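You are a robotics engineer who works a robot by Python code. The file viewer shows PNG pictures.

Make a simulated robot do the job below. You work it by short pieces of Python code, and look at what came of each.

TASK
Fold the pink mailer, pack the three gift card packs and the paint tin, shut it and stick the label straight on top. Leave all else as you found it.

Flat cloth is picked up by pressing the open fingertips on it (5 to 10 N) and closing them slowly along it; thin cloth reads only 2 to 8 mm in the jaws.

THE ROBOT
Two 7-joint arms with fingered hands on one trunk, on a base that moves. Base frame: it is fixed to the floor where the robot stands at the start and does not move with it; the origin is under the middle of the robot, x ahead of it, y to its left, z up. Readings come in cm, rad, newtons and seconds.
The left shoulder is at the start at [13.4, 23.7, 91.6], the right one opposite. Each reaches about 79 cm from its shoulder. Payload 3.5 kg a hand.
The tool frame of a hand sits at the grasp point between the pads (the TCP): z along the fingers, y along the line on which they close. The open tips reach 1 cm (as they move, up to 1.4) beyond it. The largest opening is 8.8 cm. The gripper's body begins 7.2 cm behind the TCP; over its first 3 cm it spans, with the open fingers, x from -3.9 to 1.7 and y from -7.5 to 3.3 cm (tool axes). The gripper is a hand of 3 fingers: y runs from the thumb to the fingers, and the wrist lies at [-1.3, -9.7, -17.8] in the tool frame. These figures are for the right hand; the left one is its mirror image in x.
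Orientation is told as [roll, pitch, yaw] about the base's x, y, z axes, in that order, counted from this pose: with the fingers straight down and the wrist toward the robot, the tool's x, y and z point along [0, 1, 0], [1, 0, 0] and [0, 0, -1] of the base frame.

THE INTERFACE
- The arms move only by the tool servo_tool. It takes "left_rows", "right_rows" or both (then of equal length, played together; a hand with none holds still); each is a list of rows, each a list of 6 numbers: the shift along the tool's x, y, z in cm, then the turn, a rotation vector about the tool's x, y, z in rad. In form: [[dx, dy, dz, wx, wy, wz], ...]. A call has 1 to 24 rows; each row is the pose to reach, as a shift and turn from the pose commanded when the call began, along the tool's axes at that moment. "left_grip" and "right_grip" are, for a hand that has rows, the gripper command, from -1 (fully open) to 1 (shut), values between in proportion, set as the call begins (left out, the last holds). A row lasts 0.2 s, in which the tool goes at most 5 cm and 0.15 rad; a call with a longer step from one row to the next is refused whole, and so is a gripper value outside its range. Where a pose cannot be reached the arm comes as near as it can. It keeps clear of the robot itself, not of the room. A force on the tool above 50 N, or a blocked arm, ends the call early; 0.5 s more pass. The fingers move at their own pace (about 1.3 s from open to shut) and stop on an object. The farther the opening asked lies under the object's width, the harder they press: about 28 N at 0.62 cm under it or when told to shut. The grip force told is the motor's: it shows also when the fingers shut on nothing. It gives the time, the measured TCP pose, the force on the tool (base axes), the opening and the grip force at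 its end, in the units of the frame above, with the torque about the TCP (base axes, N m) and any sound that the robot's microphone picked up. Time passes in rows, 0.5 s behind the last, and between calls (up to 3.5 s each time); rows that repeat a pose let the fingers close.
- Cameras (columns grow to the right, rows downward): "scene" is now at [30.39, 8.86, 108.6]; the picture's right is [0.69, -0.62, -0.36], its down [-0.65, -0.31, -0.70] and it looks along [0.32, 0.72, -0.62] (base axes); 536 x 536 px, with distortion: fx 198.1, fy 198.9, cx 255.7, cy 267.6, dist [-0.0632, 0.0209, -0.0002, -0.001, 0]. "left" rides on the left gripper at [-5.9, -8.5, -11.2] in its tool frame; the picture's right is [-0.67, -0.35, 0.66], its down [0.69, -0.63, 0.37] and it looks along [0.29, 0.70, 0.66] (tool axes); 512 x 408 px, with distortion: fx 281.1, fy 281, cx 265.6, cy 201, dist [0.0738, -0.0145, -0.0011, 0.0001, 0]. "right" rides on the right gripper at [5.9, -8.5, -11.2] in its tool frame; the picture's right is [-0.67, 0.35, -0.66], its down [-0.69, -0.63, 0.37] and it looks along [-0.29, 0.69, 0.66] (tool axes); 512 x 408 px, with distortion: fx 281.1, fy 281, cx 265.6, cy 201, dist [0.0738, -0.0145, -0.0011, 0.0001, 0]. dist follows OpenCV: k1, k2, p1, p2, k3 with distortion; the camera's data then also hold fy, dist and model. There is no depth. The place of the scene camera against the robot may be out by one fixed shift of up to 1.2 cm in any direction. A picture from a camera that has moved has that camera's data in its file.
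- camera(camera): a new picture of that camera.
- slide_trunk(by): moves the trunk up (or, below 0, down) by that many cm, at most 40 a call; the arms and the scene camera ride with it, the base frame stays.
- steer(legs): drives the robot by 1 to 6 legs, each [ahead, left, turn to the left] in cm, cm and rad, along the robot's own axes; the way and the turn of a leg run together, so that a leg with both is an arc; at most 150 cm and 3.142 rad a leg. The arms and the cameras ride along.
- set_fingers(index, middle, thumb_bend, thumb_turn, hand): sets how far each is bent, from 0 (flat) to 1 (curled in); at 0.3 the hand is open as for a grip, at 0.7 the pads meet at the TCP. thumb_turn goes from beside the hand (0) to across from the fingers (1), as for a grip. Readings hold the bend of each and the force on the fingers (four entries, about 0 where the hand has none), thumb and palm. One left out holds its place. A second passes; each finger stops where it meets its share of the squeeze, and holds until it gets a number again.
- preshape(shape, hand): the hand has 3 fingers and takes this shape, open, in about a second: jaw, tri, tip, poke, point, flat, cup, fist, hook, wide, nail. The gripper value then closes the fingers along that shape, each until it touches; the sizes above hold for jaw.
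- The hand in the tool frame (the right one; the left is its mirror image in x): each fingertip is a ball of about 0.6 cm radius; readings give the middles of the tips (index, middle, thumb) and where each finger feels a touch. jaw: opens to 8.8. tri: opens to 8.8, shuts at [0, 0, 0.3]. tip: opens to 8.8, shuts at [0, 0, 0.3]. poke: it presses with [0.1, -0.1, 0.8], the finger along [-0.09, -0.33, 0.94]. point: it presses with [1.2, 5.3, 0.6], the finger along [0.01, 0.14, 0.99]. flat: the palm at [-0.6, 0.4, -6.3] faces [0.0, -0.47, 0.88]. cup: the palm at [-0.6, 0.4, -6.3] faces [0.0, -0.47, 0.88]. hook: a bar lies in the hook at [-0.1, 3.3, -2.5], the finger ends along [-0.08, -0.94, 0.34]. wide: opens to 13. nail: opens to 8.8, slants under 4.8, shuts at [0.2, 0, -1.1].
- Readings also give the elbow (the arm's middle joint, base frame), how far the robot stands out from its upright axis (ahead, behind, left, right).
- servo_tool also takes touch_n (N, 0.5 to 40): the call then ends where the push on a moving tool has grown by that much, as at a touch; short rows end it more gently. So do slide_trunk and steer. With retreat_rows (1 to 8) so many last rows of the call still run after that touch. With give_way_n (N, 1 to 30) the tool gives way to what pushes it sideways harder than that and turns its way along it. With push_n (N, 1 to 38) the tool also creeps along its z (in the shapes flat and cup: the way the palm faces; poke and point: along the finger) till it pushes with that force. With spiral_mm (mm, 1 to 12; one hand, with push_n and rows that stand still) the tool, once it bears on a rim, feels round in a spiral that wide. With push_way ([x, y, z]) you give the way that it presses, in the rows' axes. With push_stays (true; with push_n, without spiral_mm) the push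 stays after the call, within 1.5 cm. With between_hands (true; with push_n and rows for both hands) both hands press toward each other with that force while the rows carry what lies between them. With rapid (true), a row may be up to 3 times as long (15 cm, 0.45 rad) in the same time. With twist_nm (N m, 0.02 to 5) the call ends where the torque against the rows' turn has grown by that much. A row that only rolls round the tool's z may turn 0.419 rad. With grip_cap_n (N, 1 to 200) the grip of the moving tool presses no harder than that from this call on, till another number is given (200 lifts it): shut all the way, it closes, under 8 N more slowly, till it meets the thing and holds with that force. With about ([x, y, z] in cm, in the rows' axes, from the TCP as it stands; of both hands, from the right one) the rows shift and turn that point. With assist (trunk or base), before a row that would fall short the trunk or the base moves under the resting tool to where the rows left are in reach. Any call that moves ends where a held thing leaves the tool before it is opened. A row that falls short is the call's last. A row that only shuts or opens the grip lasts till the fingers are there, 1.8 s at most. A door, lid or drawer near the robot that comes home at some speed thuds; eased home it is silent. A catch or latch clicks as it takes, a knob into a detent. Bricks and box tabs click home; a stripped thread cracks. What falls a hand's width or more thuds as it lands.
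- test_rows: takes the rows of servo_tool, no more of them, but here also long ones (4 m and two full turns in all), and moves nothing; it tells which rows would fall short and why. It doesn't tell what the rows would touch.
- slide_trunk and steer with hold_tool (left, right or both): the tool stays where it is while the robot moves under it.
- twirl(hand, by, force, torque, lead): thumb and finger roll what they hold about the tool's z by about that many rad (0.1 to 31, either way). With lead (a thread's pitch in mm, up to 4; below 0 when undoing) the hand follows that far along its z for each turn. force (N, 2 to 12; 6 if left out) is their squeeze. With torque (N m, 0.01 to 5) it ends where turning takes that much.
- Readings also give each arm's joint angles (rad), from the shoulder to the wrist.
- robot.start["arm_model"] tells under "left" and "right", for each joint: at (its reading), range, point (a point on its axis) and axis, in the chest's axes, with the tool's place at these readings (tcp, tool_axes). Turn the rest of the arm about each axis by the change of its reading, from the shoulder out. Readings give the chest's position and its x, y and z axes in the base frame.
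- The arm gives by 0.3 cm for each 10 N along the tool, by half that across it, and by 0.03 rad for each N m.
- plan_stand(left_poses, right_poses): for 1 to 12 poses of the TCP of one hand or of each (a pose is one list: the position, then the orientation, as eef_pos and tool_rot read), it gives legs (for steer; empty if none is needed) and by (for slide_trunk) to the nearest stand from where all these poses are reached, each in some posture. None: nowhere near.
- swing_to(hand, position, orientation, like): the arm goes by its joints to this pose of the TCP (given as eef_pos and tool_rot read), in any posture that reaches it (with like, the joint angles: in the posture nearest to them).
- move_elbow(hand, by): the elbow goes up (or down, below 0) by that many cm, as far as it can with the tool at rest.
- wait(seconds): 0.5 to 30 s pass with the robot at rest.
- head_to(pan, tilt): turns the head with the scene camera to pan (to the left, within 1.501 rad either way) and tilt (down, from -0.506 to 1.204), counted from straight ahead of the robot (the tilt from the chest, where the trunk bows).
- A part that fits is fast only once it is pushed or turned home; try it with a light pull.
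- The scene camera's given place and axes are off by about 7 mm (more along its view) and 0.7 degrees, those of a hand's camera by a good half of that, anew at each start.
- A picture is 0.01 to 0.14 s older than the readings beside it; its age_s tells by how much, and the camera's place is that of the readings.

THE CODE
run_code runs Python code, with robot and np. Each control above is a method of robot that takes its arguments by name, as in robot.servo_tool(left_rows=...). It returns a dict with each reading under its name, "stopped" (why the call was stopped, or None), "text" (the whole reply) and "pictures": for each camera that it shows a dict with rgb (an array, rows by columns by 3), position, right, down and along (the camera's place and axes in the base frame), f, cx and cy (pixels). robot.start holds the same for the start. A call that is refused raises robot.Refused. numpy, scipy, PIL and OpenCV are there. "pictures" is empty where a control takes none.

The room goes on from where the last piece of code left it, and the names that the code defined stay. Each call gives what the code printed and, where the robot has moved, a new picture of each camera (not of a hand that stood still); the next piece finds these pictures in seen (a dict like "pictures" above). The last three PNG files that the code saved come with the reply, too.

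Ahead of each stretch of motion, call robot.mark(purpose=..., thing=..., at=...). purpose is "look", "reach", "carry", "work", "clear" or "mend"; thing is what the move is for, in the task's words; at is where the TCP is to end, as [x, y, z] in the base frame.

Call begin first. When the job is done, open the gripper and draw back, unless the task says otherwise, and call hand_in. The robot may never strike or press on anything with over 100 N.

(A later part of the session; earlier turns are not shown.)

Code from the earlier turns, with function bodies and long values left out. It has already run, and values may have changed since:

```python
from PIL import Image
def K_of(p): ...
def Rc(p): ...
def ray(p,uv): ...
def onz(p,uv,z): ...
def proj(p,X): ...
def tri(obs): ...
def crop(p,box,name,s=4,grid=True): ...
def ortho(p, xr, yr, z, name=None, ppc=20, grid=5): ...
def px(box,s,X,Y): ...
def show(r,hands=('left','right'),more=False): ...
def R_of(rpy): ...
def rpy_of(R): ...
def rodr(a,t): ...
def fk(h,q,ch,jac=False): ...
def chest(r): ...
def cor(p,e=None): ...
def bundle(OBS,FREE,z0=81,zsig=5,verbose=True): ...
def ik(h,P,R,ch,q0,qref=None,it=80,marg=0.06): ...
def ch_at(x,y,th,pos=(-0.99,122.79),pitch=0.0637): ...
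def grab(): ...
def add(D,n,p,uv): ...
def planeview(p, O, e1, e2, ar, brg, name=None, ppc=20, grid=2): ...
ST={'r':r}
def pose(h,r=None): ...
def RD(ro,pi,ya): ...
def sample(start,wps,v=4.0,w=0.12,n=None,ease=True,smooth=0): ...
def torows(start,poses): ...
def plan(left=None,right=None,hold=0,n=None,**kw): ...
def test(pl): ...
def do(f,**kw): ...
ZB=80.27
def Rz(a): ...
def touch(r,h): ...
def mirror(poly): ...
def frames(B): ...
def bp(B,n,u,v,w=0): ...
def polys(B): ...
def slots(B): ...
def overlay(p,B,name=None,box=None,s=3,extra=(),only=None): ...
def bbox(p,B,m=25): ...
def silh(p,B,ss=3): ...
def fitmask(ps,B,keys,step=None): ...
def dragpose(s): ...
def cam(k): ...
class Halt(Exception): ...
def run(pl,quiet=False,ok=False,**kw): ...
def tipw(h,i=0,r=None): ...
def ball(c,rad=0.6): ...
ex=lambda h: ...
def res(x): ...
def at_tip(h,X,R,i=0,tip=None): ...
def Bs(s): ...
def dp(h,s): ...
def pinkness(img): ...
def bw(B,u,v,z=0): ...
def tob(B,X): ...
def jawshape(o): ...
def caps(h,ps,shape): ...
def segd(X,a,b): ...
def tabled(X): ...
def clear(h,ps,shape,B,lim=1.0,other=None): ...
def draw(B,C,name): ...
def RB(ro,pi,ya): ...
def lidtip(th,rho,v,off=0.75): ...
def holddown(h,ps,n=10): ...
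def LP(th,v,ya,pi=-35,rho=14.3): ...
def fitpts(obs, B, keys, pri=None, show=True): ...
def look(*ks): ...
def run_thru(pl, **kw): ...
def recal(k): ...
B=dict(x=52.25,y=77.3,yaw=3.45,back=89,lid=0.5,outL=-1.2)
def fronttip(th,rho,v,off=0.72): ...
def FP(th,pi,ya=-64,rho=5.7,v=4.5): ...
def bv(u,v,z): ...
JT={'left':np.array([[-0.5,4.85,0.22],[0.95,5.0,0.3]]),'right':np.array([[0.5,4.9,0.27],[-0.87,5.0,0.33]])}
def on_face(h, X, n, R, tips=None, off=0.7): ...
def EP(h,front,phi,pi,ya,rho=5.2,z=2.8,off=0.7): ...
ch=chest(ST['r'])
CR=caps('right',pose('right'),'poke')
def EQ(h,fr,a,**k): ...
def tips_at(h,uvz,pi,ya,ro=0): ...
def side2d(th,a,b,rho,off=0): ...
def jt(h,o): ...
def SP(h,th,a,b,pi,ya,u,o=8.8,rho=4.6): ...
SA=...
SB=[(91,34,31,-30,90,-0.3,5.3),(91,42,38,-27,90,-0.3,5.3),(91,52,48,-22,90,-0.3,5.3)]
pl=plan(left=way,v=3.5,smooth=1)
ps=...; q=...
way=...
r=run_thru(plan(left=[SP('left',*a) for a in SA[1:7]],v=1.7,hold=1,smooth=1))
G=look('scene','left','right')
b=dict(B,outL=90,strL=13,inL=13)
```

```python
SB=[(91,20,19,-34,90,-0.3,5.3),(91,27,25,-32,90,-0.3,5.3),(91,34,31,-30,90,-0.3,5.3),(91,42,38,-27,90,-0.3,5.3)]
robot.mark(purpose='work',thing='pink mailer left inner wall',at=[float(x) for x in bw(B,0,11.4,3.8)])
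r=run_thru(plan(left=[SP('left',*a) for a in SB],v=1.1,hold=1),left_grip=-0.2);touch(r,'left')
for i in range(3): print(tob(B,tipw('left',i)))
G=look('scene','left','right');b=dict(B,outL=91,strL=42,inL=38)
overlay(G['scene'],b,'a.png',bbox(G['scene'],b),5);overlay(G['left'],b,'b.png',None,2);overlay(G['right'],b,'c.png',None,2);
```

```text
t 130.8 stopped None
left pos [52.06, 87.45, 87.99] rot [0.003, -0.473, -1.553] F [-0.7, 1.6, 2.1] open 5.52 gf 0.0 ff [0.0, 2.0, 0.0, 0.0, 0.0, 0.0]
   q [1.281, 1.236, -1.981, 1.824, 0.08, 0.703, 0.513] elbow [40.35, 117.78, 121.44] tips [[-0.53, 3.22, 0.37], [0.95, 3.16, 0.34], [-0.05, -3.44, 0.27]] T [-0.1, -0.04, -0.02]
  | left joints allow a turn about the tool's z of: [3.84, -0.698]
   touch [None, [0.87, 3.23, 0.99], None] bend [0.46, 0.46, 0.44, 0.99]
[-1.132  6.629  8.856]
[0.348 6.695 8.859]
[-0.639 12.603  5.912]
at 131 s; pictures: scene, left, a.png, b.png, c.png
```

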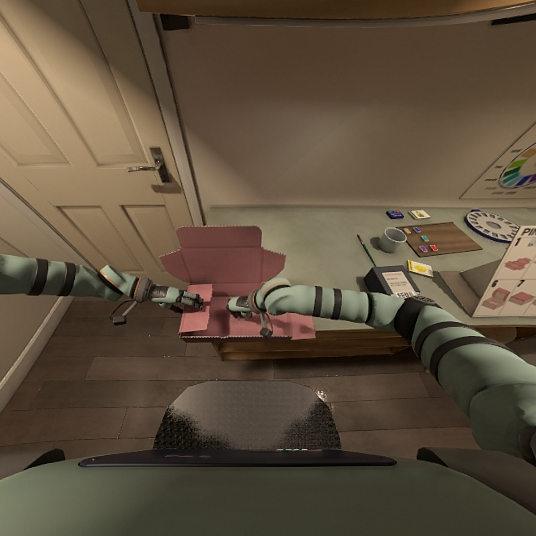

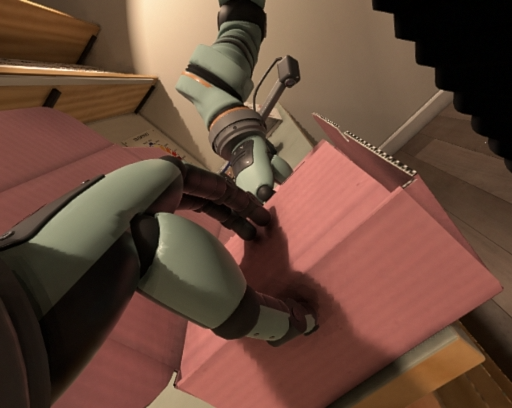

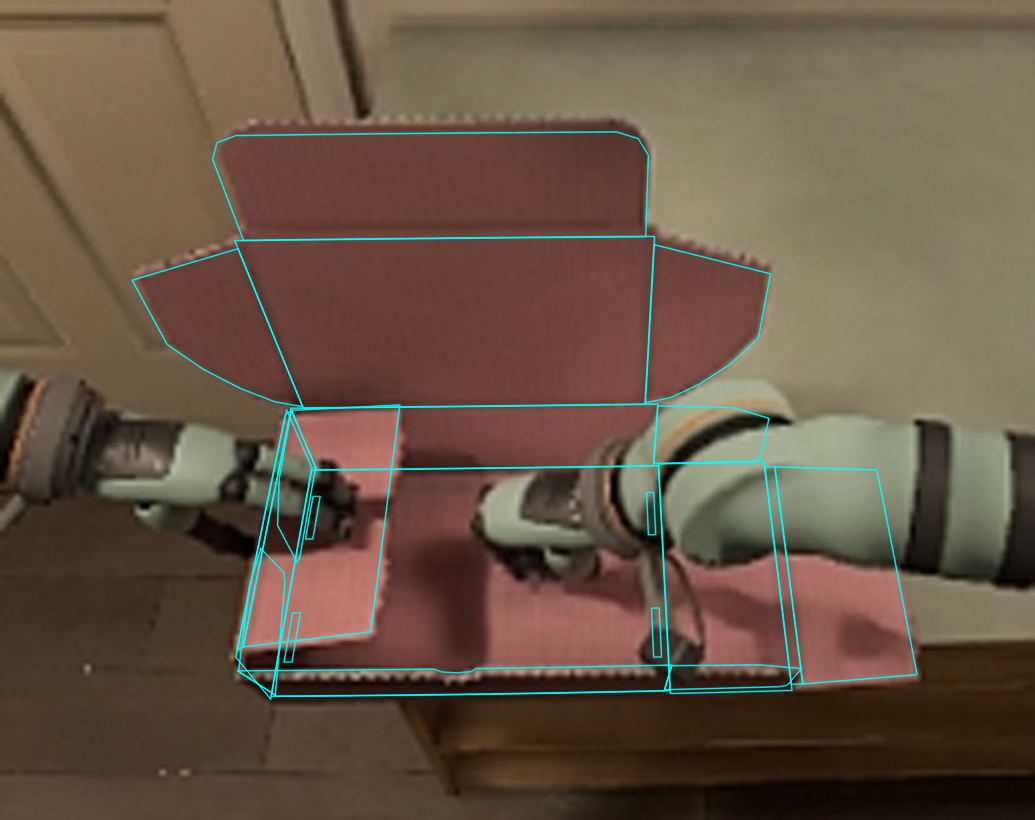

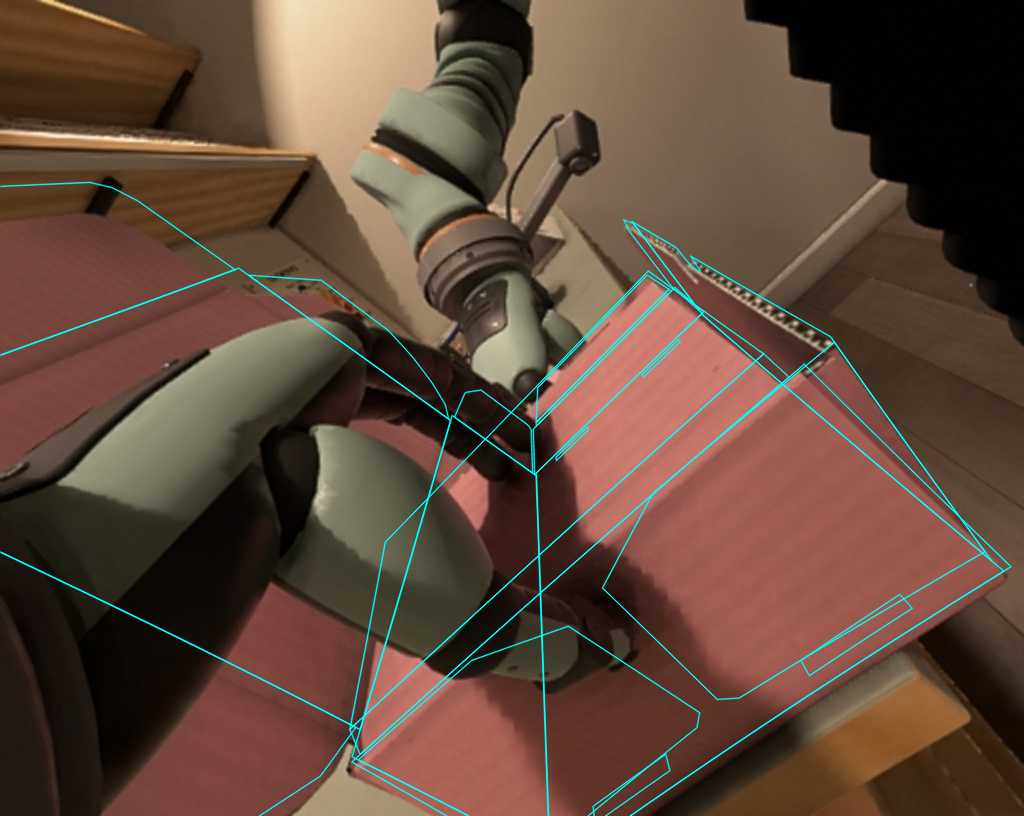

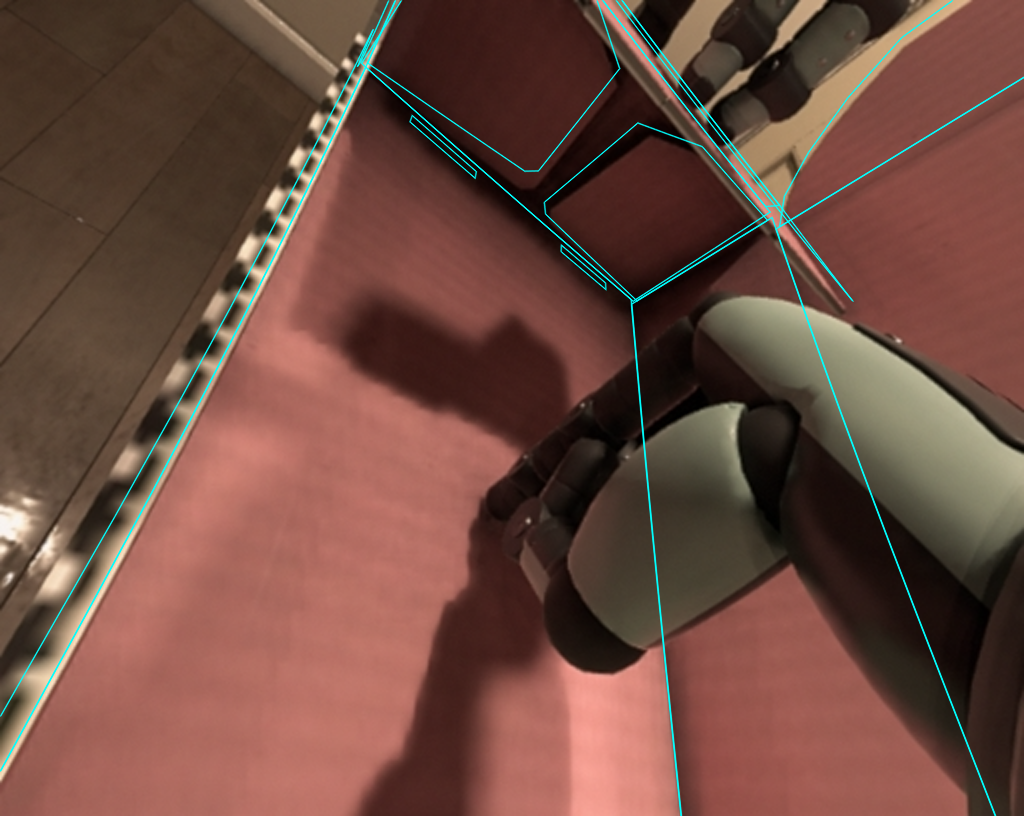

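```python
def thumb_at(h,s_,z,pi,u=-0.5,tip=None):
    s=1 if h=='left' else -1
    return at_tip(h,bw(B,u,s*(11.85-s_),z),RB(0,pi,-s*90),i=2,tip=tip)
wp=[thumb_at('left',-0.72,5.2,-19),thumb_at('left',-0.72,4.5,-12),thumb_at('left',-0.72,3.9,-6)]
r=run_thru(plan(left=wp,v=0.7,w=0.07,hold=1));touch(r,'left')
for i in range(3): print(tob(B,tipw('left',i)))
fin=(bw(B,-0.4,11.52,3.3),RB(0,-2,-90))
r=run_thru(plan(left=[fin],n=6,hold=5),left_grip=1,grip_cap_n=12);touch(r,'left');show(r,('right',))
for i in range(3): print(tob(B,tipw('left',i)))
G=look('scene','left','right');b=dict(B,outL=90,strL=90,inL=90)
overlay(G['scene'],b,'a.png',bbox(G['scene'],b),5);overlay(G['right'],b,'c.png',None,2);
```

```text
t 132.9 stopped None
left pos [52.3, 87.13, 84.83] rot [-0.004, -0.104, -1.546] F [-0.9, 1.4, 2.8] open 5.04 gf 0.7 ff [1.0, 0.8, 0.0, 0.0, 1.5, 0.1]
   q [1.562, 1.066, -2.251, 1.906, 0.096, 0.286, 0.855] elbow [44.9, 112.58, 125.4] tips [[-0.55, 2.89, 0.32], [0.94, 3.02, 0.26], [-0.06, -3.28, 0.32]] T [-0.04, -0.03, -0.02]
  | left joints allow a turn about the tool's z of: [4.189, -2.269]
   touch [[-0.5, 2.61, 0.67], [1.04, 2.84, 0.97], [-0.02, -2.67, 0.33]] bend [0.49, 0.48, 0.46, 1.0]
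[-0.9    6.429  4.544]
[0.591 6.313 4.611]
[-0.439 12.568  3.901]
   stopped in row 7 (left hand): the held thing left the tool; the commanded pose is now the measured one
t 135.8 stopped None
left pos [52.19, 89.27, 83.68] rot [0.0, -0.04, -1.555] F [-0.9, -8.2, 1.9] open 2.16 gf 11.9 ff [8.6, 5.2, 0.0, 0.1, 6.1, 0.1]
   q [1.578, 1.054, -2.311, 1.881, 0.073, 0.281, 0.857] elbow [45.17, 112.46, 125.54] tips [[-0.38, 1.67, 0.28], [0.88, 1.78, 0.32], [-0.06, -1.09, 0.08]] T [-0.07, 0.01, -0.02]
  | left joints allow a turn about the tool's z of: [4.189, -2.443]
   touch [[-0.37, 1.34, 0.35], [0.88, 1.41, 0.36], [-0.09, -0.76, 0.14]] bend [0.6, 0.59, 0.62, 1.0]
t 135.8 stopped None
right pos [52.98, 74.64, 81.2] rot [0.0, -0.095, 1.245] F [-0.4, 0.3, 16.4] open 0.01 gf 0.1 ff [16.9, 0.1, 0.0, 0.0, 0.1, 0.1]
  | left joints allow a turn about the tool's z of: [4.189, -2.443]
[-0.817  9.803  3.197]
[0.443 9.686 3.161]
[-0.485 12.567  3.286]
at 136 s; pictures: scene, left, a.png, c.png
```

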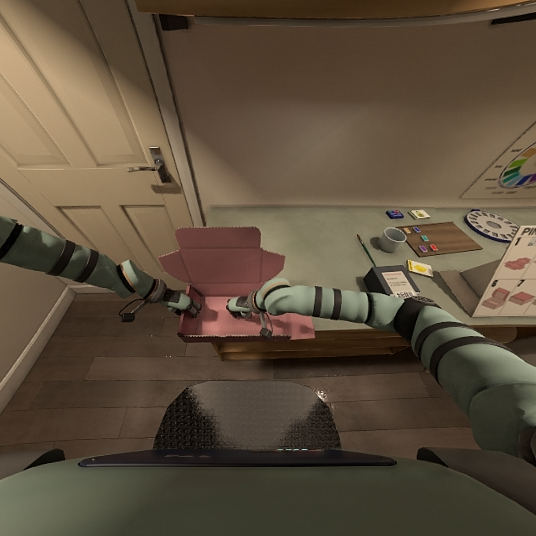

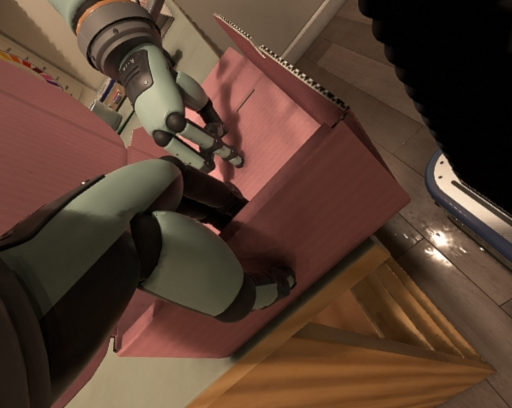

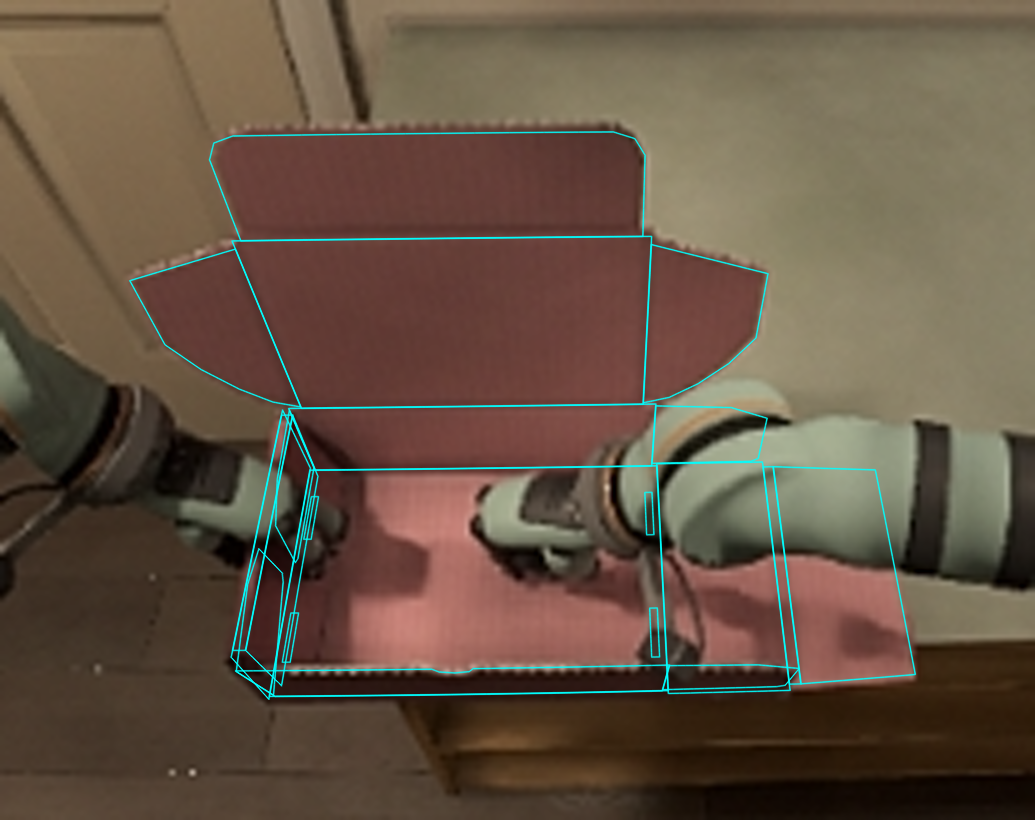

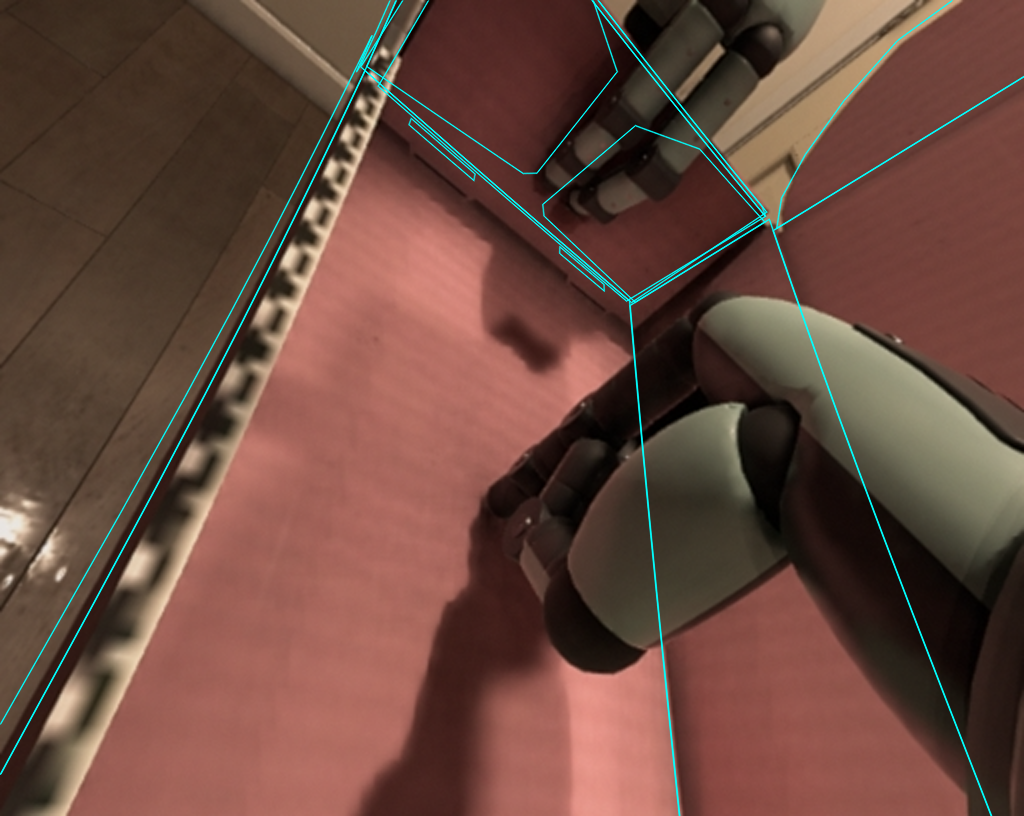

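```python
crop(G['right'],(170,30,340,190),'b.png',s=6)
P,R=pose('left')
r=run({'left':[(P,R)]*4},left_grip=1,grip_cap_n=22,ok=True);touch(r,'left');show(r,('right',));print(r['text'][-300:])
for i in range(3): print(tob(B,tipw('left',i)))
G=look('scene','left','right');crop(G['right'],(170,30,340,190),'c.png',s=6)
```

```text
t 136.7 stopped None
left pos [52.34, 89.3, 83.65] rot [0.0, -0.04, -1.555] F [-1.5, -5.3, 1.6] open 1.83 gf 21.9 ff [12.8, 7.2, 0.1, 0.0, 14.3, 0.0]
   q [1.578, 1.056, -2.311, 1.88, 0.073, 0.283, 0.855] elbow [45.02, 112.5, 125.5] tips [[-0.41, 1.57, 0.26], [0.88, 1.61, 0.29], [-0.12, -0.98, 0.14]] T [-0.08, 0.0, -0.05]
  | left joints allow a turn about the tool's z of: [4.189, -2.443]
   miss left [ 0.15  0.03 -0.03] 0.0
   touch [[-0.36, 1.16, 0.42], [0.85, 1.27, 0.27], [-0.06, -0.63, 0.06]] bend [0.62, 0.62, 0.63, 1.0]
t 136.7 stopped None
right pos [52.88, 74.69, 81.28] rot [0.0, -0.095, 1.245] F [0.3, 0.4, 17.2] open 0.01 gf 0.0 ff [16.7, 0.0, 0.1, 0.0, 0.1, 0.1]
  | left joints allow a turn about the tool's z of: [4.189, -2.443]
[4.189, -2.443]
trunk travel left (down, up): [-29.2, 16.3]
robot x, y, heading: [15.8, 70.56, -0.004]
stands out: [43.1, 23.6, 49.9, 39.5]
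chest position: [15.04, 70.59, 121.81]
chest axes: [[0.9974, -0.0063, -0.0724], [0.0063, 1.0, 0.0005], [0.0724, -0.001, 0.9974]]
head pan, tilt: [-0.002, 0.848]
[-0.696  9.931  3.183]
[0.594 9.884 3.155]
[-0.395 12.482  3.201]
at 137 s; pictures: scene, left, b.png, c.png
```

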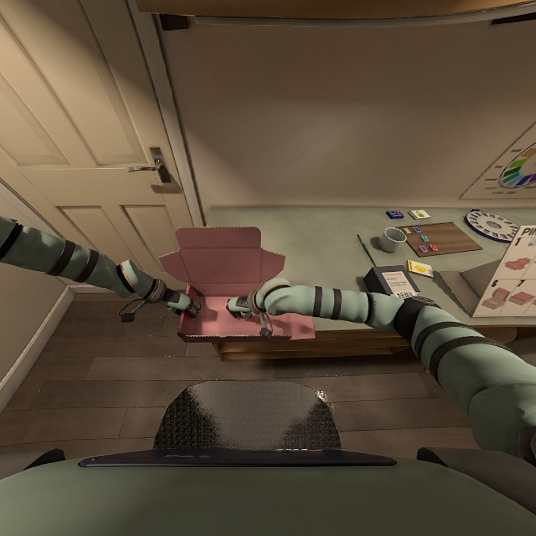

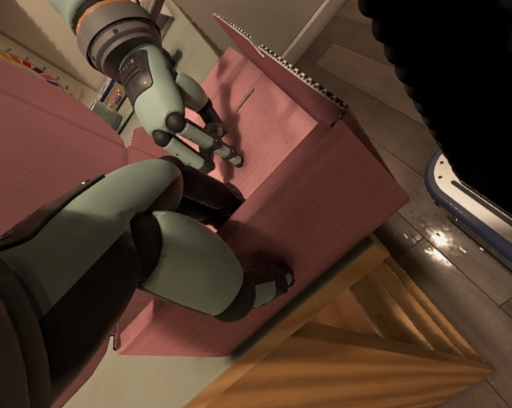

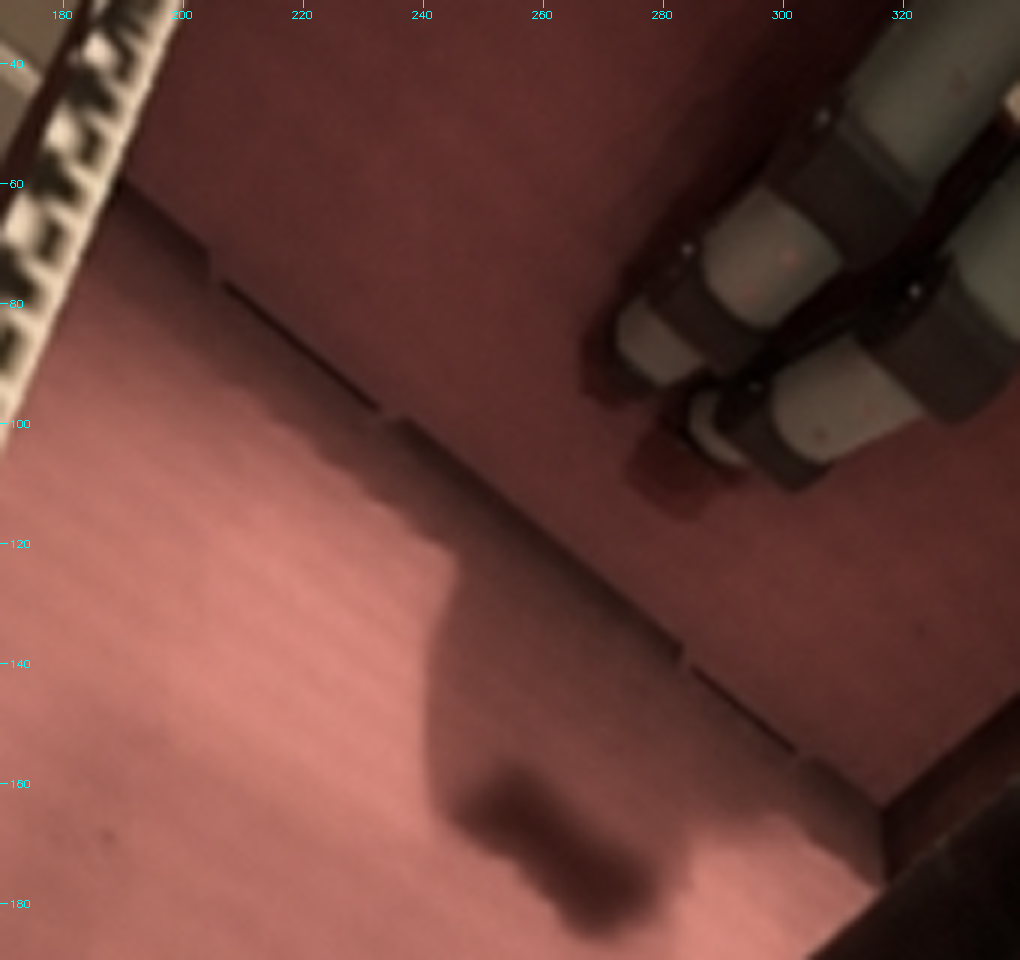

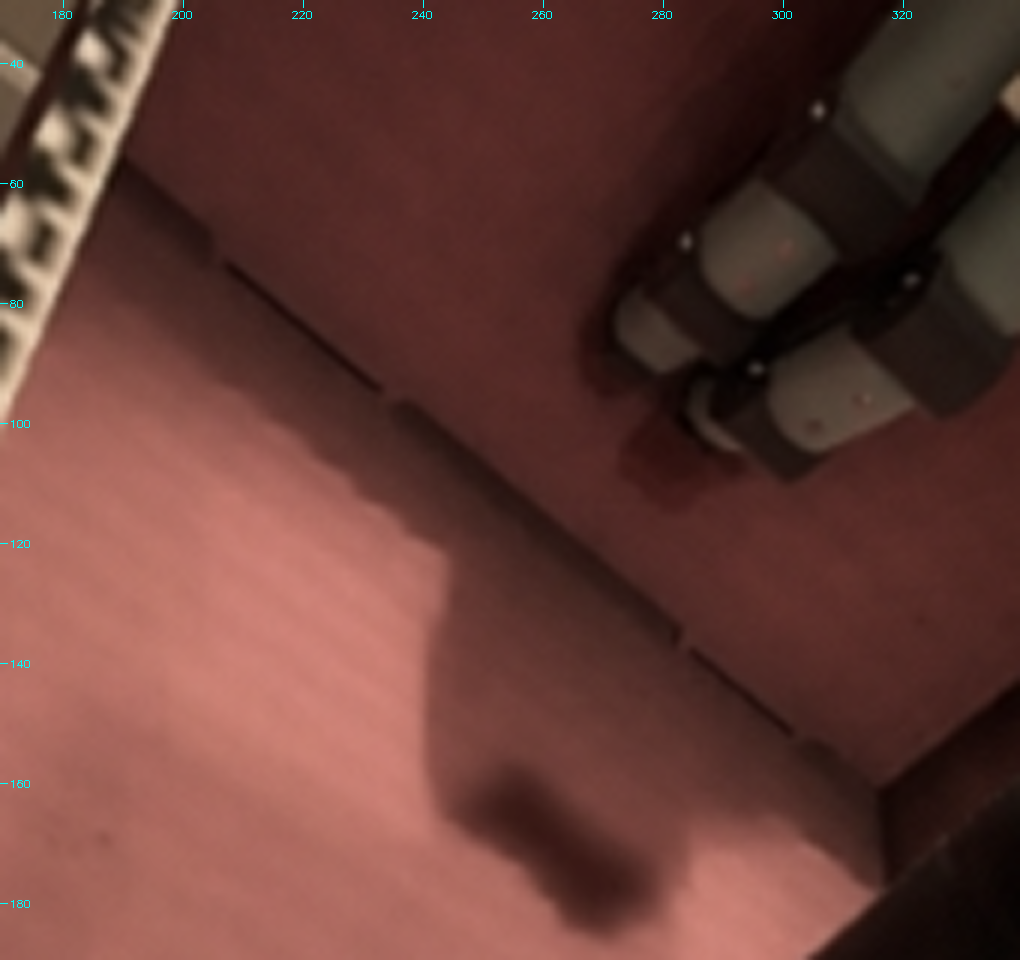

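```python
print('tab',tob(B,onz(cor(G['right']),[(207,73),(233,95),(285,137),(302,152)],ZB)))
P,R=pose('left')
r=run({'left':[(P+bv(0,d,0.1*d),R) for d in (0.2,0.4,0.6,0.6,0.6)]},ok=True);touch(r,'left');show(r,('right',));print(r['text'][-200:])
for i in range(3): print(tob(B,tipw('left',i)))
G=look('scene','left','right');crop(G['right'],(170,30,340,190),'c.png',s=6)
```

```text
tab [[-5.261  9.695  0.   ]
 [-2.855  9.668  0.   ]
 [ 3.044  9.812  0.   ]
 [ 5.363  9.668  0.   ]]
t 140.2 stopped None
left pos [52.22, 89.85, 83.52] rot [0.001, -0.04, -1.554] F [0.6, -6.4, 1.1] open 1.43 gf 22.5 ff [12.2, 6.4, 0.0, 0.0, 12.0, 0.0]
   q [1.578, 1.068, -2.318, 1.878, 0.066, 0.293, 0.848] elbow [44.95, 112.8, 125.59] tips [[-0.58, 1.09, 0.18], [1.03, 1.1, 0.18], [-0.03, -0.42, -0.01]] T [-0.05, 0.02, 0.03]
  | left joints allow a turn about the tool's z of: [4.014, -2.443]
   miss left [-0.108 -0.05  -0.19 ] 0.1
   touch [[-0.53, 0.8, 0.22], [0.96, 0.76, 0.06], [-0.02, -0.23, -0.04]] bend [0.68, 0.67, 0.66, 1.0]
t 140.2 stopped None
right pos [52.86, 74.79, 81.2] rot [0.0, -0.095, 1.245] F [-0.1, 4.7, 15.4] open 0.01 gf 0.1 ff [16.4, 0.0, 0.1, 0.0, 0.0, 0.1]
  | left joints allow a turn about the tool's z of: [4.014, -2.443]
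]
stands out: [43.1, 23.6, 50.3, 39.4]
chest position: [15.3, 70.53, 121.77]
chest axes: [[0.9973, -0.0063, -0.0731], [0.0063, 1.0, -0.0002], [0.0731, -0.0002, 0.9973]]
head pan, tilt: [-0.002, 0.848]
[-0.971 10.966  3.113]
[ 0.639 10.951  3.115]
[-0.417 12.48   3.243]
at 140 s; pictures: scene, left, c.png
```

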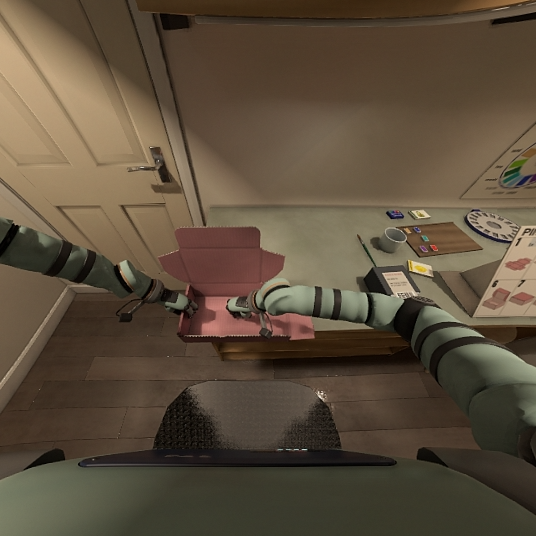

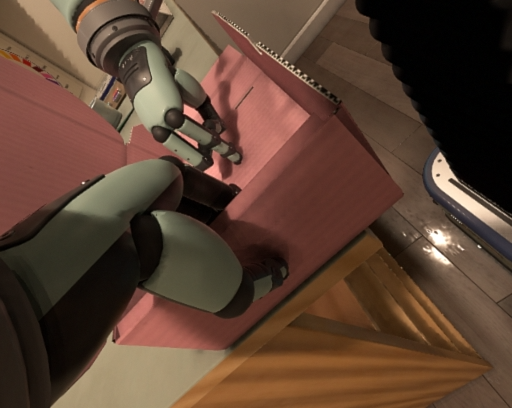

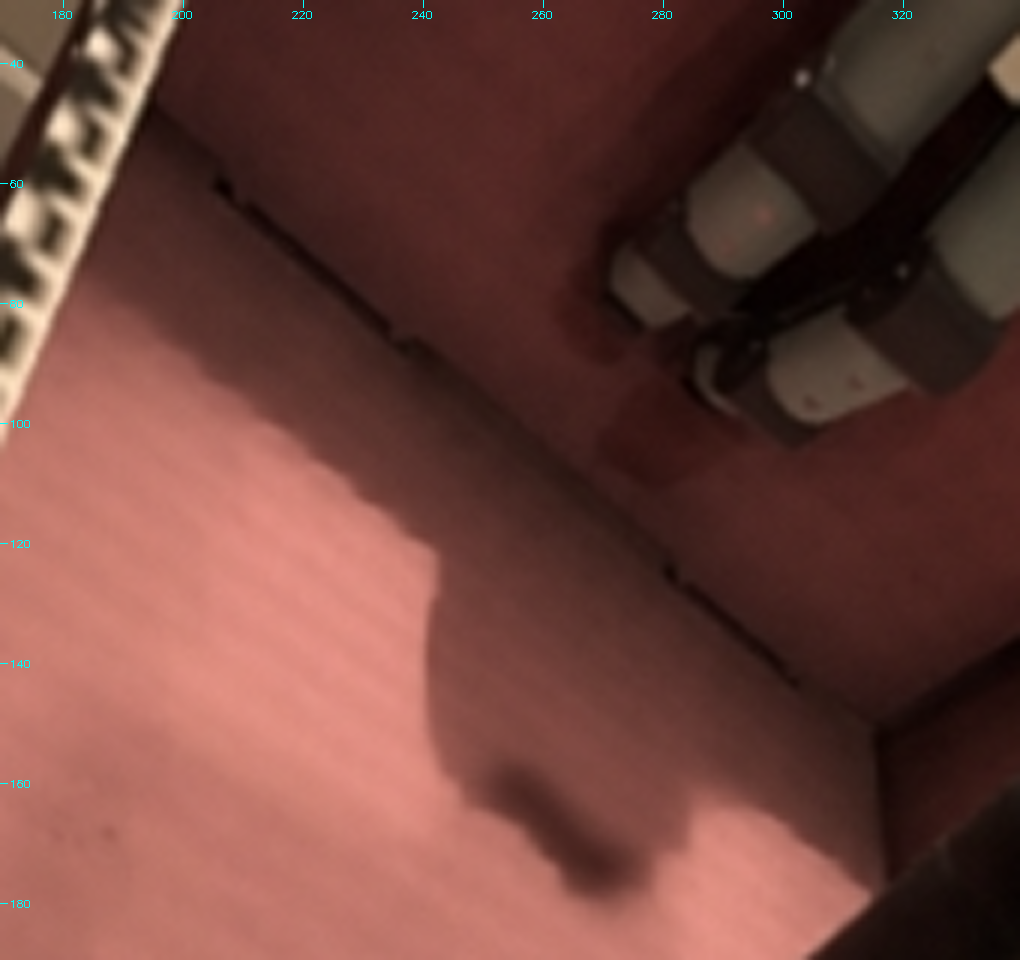

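```python
print(r['text'])
print('tab',tob(B,onz(cor(G['right']),[(211,63),(236,86),(284,127),(302,143)],ZB)))
im=overlay(G['right'],dict(B,outL=90,strL=90,inL=90),None,(170,20,340,190),6,only=['base'])
Image.fromarray(np.clip(im.astype('f4')*2,0,255).astype('u1')).save('c.png')
b=dict(B,outL=90,strL=90,inL=90,front=89,back=89)
overlay(G['left'],b,'b.png',None,2,only=['base','outL','strL','front','inR','outR']);
```

```text
t: 140.2
left_eef_pos: [52.22, 89.85, 83.52]
left_tool_rot: [0.001, -0.04, -1.554]
left_force: [0.6, -6.4, 1.1]
left_mean force: [0.32, -7.4, 0.21]
left_wrist_torque: [-0.05, 0.02, 0.03]
left_opening: 1.43
left_grasp_force: 22.5
left_shape: jaw
left_bend: [0.68, 0.67, 0.66, 1.0]
left_finger forces: [12.2, 6.4, 0.0, 0.0, 12.0, 0.0]
left_fingertips: [[-0.58, 1.09, 0.18], [1.03, 1.1, 0.18], [-0.03, -0.42, -0.01]]
left_touch: [[-0.53, 0.8, 0.22], [0.96, 0.76, 0.06], [-0.02, -0.23, -0.04]]
left_joint angles: [1.578, 1.068, -2.318, 1.878, 0.066, 0.293, 0.848]
left_elbow: [44.95, 112.8, 125.59]
right_eef_pos: [52.86, 74.79, 81.2]
right_tool_rot: [0.0, -0.095, 1.245]
right_force: [-0.1, 4.7, 15.4]
right_mean force: [-0.61, 3.65, 16.82]
right_still pressing with: 16
right_wrist_torque: [0.16, 0.04, 0.0]
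right_opening: 0.01
right_grasp_force: 0.1
right_shape: poke
right_bend: [0.66, 0.93, 1.0, 1.0]
right_finger forces: [16.4, 0.0, 0.1, 0.0, 0.0, 0.1]
right_fingertips: [[0.11, 0.42, 0.36], [-0.79, -0.37, -3.92], [0.59, -0.32, -3.44]]
right_touch: [[0.35, 0.84, 0.9], -, -]
right_joint angles: [0.846, 0.536, -1.276, 1.758, 0.99, -0.831, 0.377]
right_elbow: [41.84, 36.66, 103.2]
left joints allow a turn about the tool's z of: [4.014, -2.443]
trunk travel left (down, up): [-29.2, 16.3]
robot x, y, heading: [15.8, 70.56, -0.004]
stands out: [43.1, 23.6, 50.3, 39.4]
chest position: [15.3, 70.53, 121.77]
chest axes: [[0.9973, -0.0063, -0.0731], [0.0063, 1.0, -0.0002], [0.0731, -0.0002, 0.9973]]
head pan, tilt: [-0.002, 0.848]
tab [[-4.918 11.732  0.   ]
 [-2.434 11.569  0.   ]
 [ 3.286 11.587  0.   ]
 [ 5.842 11.474  0.   ]]
at 140 s; pictures: c.png, b.png
```

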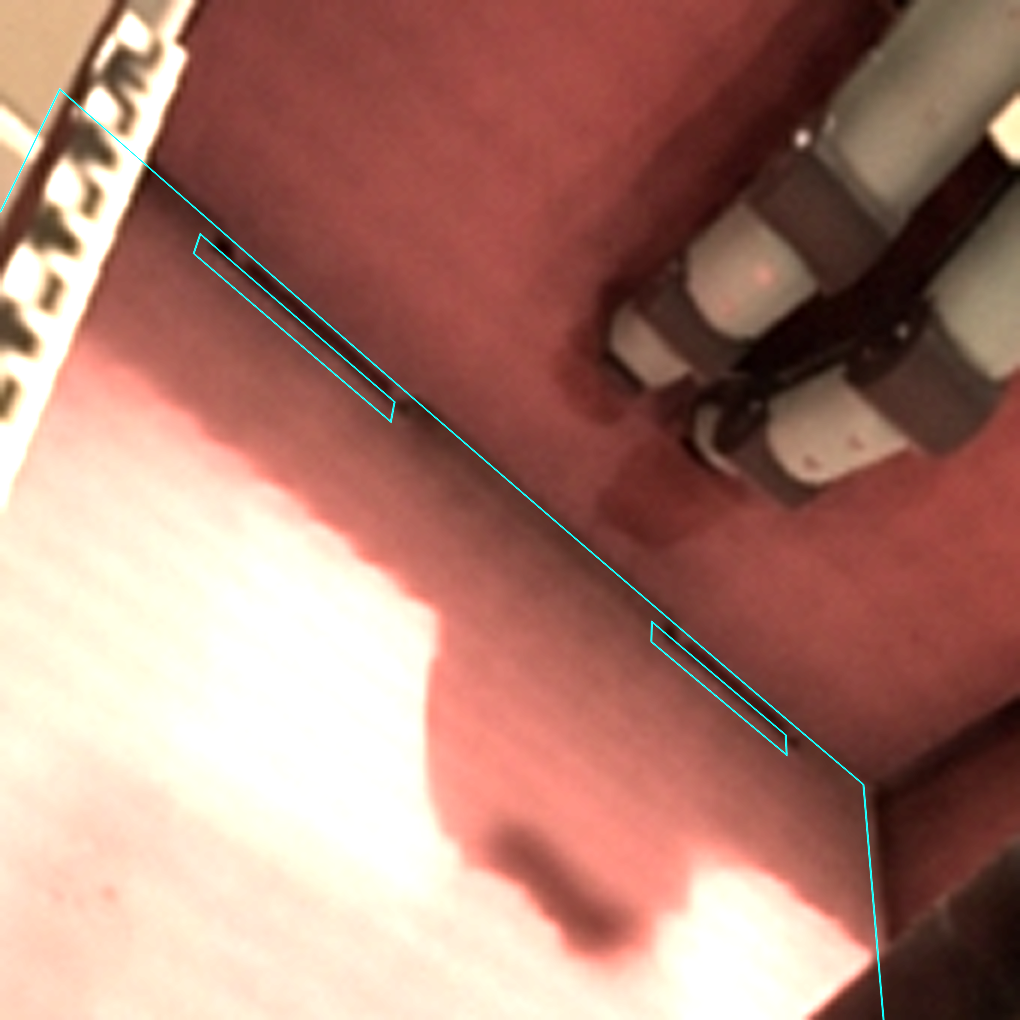

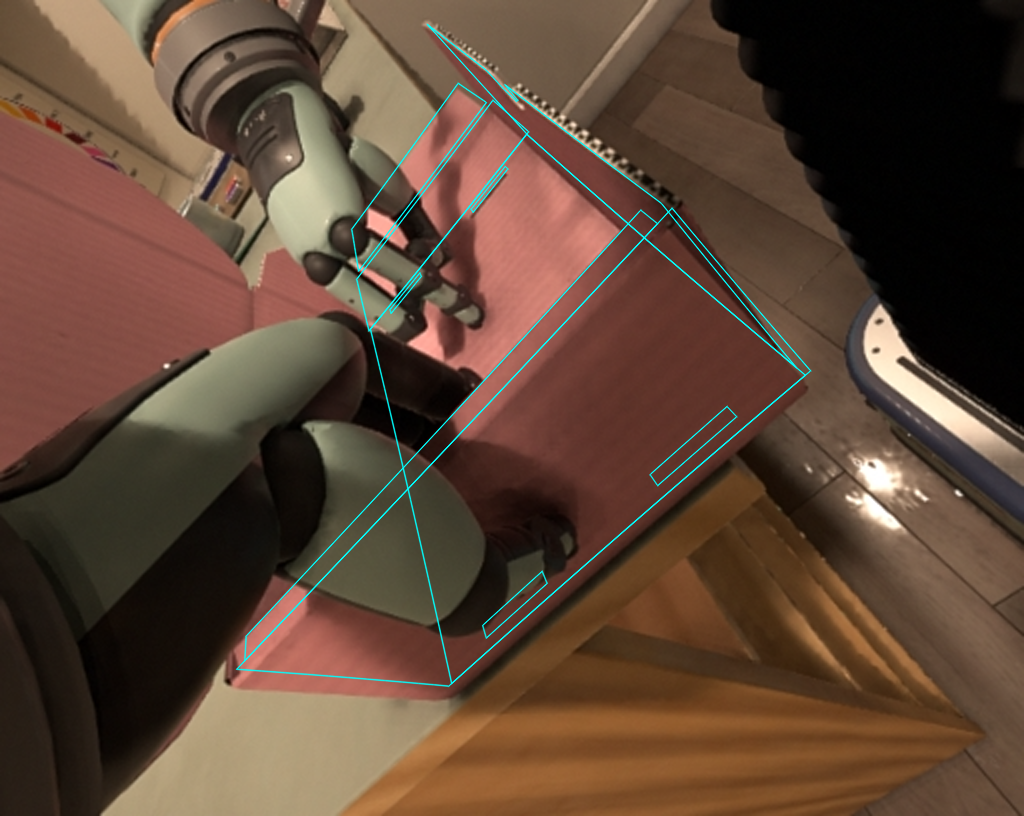

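```python
P,R=pose('left')
r=run({'left':[(P+bv(0,-d,0),R) for d in (0.2,0.4,0.4)]},ok=True);touch(r,'left')
P,R=pose('left')
robot.mark(purpose='clear',thing='pink mailer left inner wall',at=[float(x) for x in P])
r=run({'left':[(P,R)]*3},left_grip=0.15,ok=True);touch(r,'left');show(r,('right',))
for i in range(3): print(tob(B,tipw('left',i)))
G=look('scene','left','right')
im=overlay(G['right'],dict(B,outL=90,strL=90,inL=90),None,(170,20,340,190),6,only=['base'])
Image.fromarray(np.clip(im.astype('f4')*2,0,255).astype('u1')).save('c.png')
```

```text
t 141.4 stopped None
left pos [52.29, 89.84, 83.51] rot [0.002, -0.039, -1.552] F [2.2, -0.5, 0.4] open 1.07 gf 21.6 ff [10.6, 5.2, 0.0, 0.1, 15.0, 0.0]
   q [1.581, 1.065, -2.316, 1.887, 0.073, 0.278, 0.855] elbow [45.03, 112.64, 125.98] tips [[-0.64, 0.91, 0.18], [0.92, 1.01, 0.14], [-0.08, -0.73, 0.11]] T [0.01, 0.01, 0.03]
  | left joints allow a turn about the tool's z of: [4.189, -2.443]
   miss left [ 0.062  0.39  -0.01 ] 0.1
   touch [[-0.72, 0.56, 0.22], [0.87, 0.66, 0.22], [-0.09, -0.32, 0.08]] bend [0.68, 0.68, 0.66, 1.0]
t 143.9 stopped None
left pos [52.11, 89.57, 83.58] rot [0.0, -0.039, -1.553] F [-0.5, -0.6, -0.3] open 3.76 gf 0.1 ff [0.0, 0.0, 0.0, 0.1, 0.0, 0.0]
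   q [1.581, 1.061, -2.316, 1.888, 0.073, 0.278, 0.857] elbow [44.95, 112.68, 125.5] tips [[-0.53, 2.41, 0.25], [0.93, 2.6, 0.31], [0.07, -2.49, 0.31]] T [0.01, 0.0, 0.01]
  | left joints allow a turn about the tool's z of: [4.189, -2.443]
   miss left [-0.18 -0.27  0.07] 0.1
   touch None bend [0.54, 0.53, 0.51, 1.0]
t 143.9 stopped None
right pos [53.04, 74.85, 81.27] rot [0.0, -0.093, 1.245] F [1.4, 3.6, 14.0] open 0.01 gf 0.0 ff [14.3, 0.0, 0.0, 0.1, 0.0, 0.0]
  | left joints allow a turn about the tool's z of: [4.189, -2.443]
[-1.039  9.366  3.154]
[0.42  9.17  3.102]
[-0.428 14.258  2.903]
at 144 s; pictures: scene, left, c.png
```

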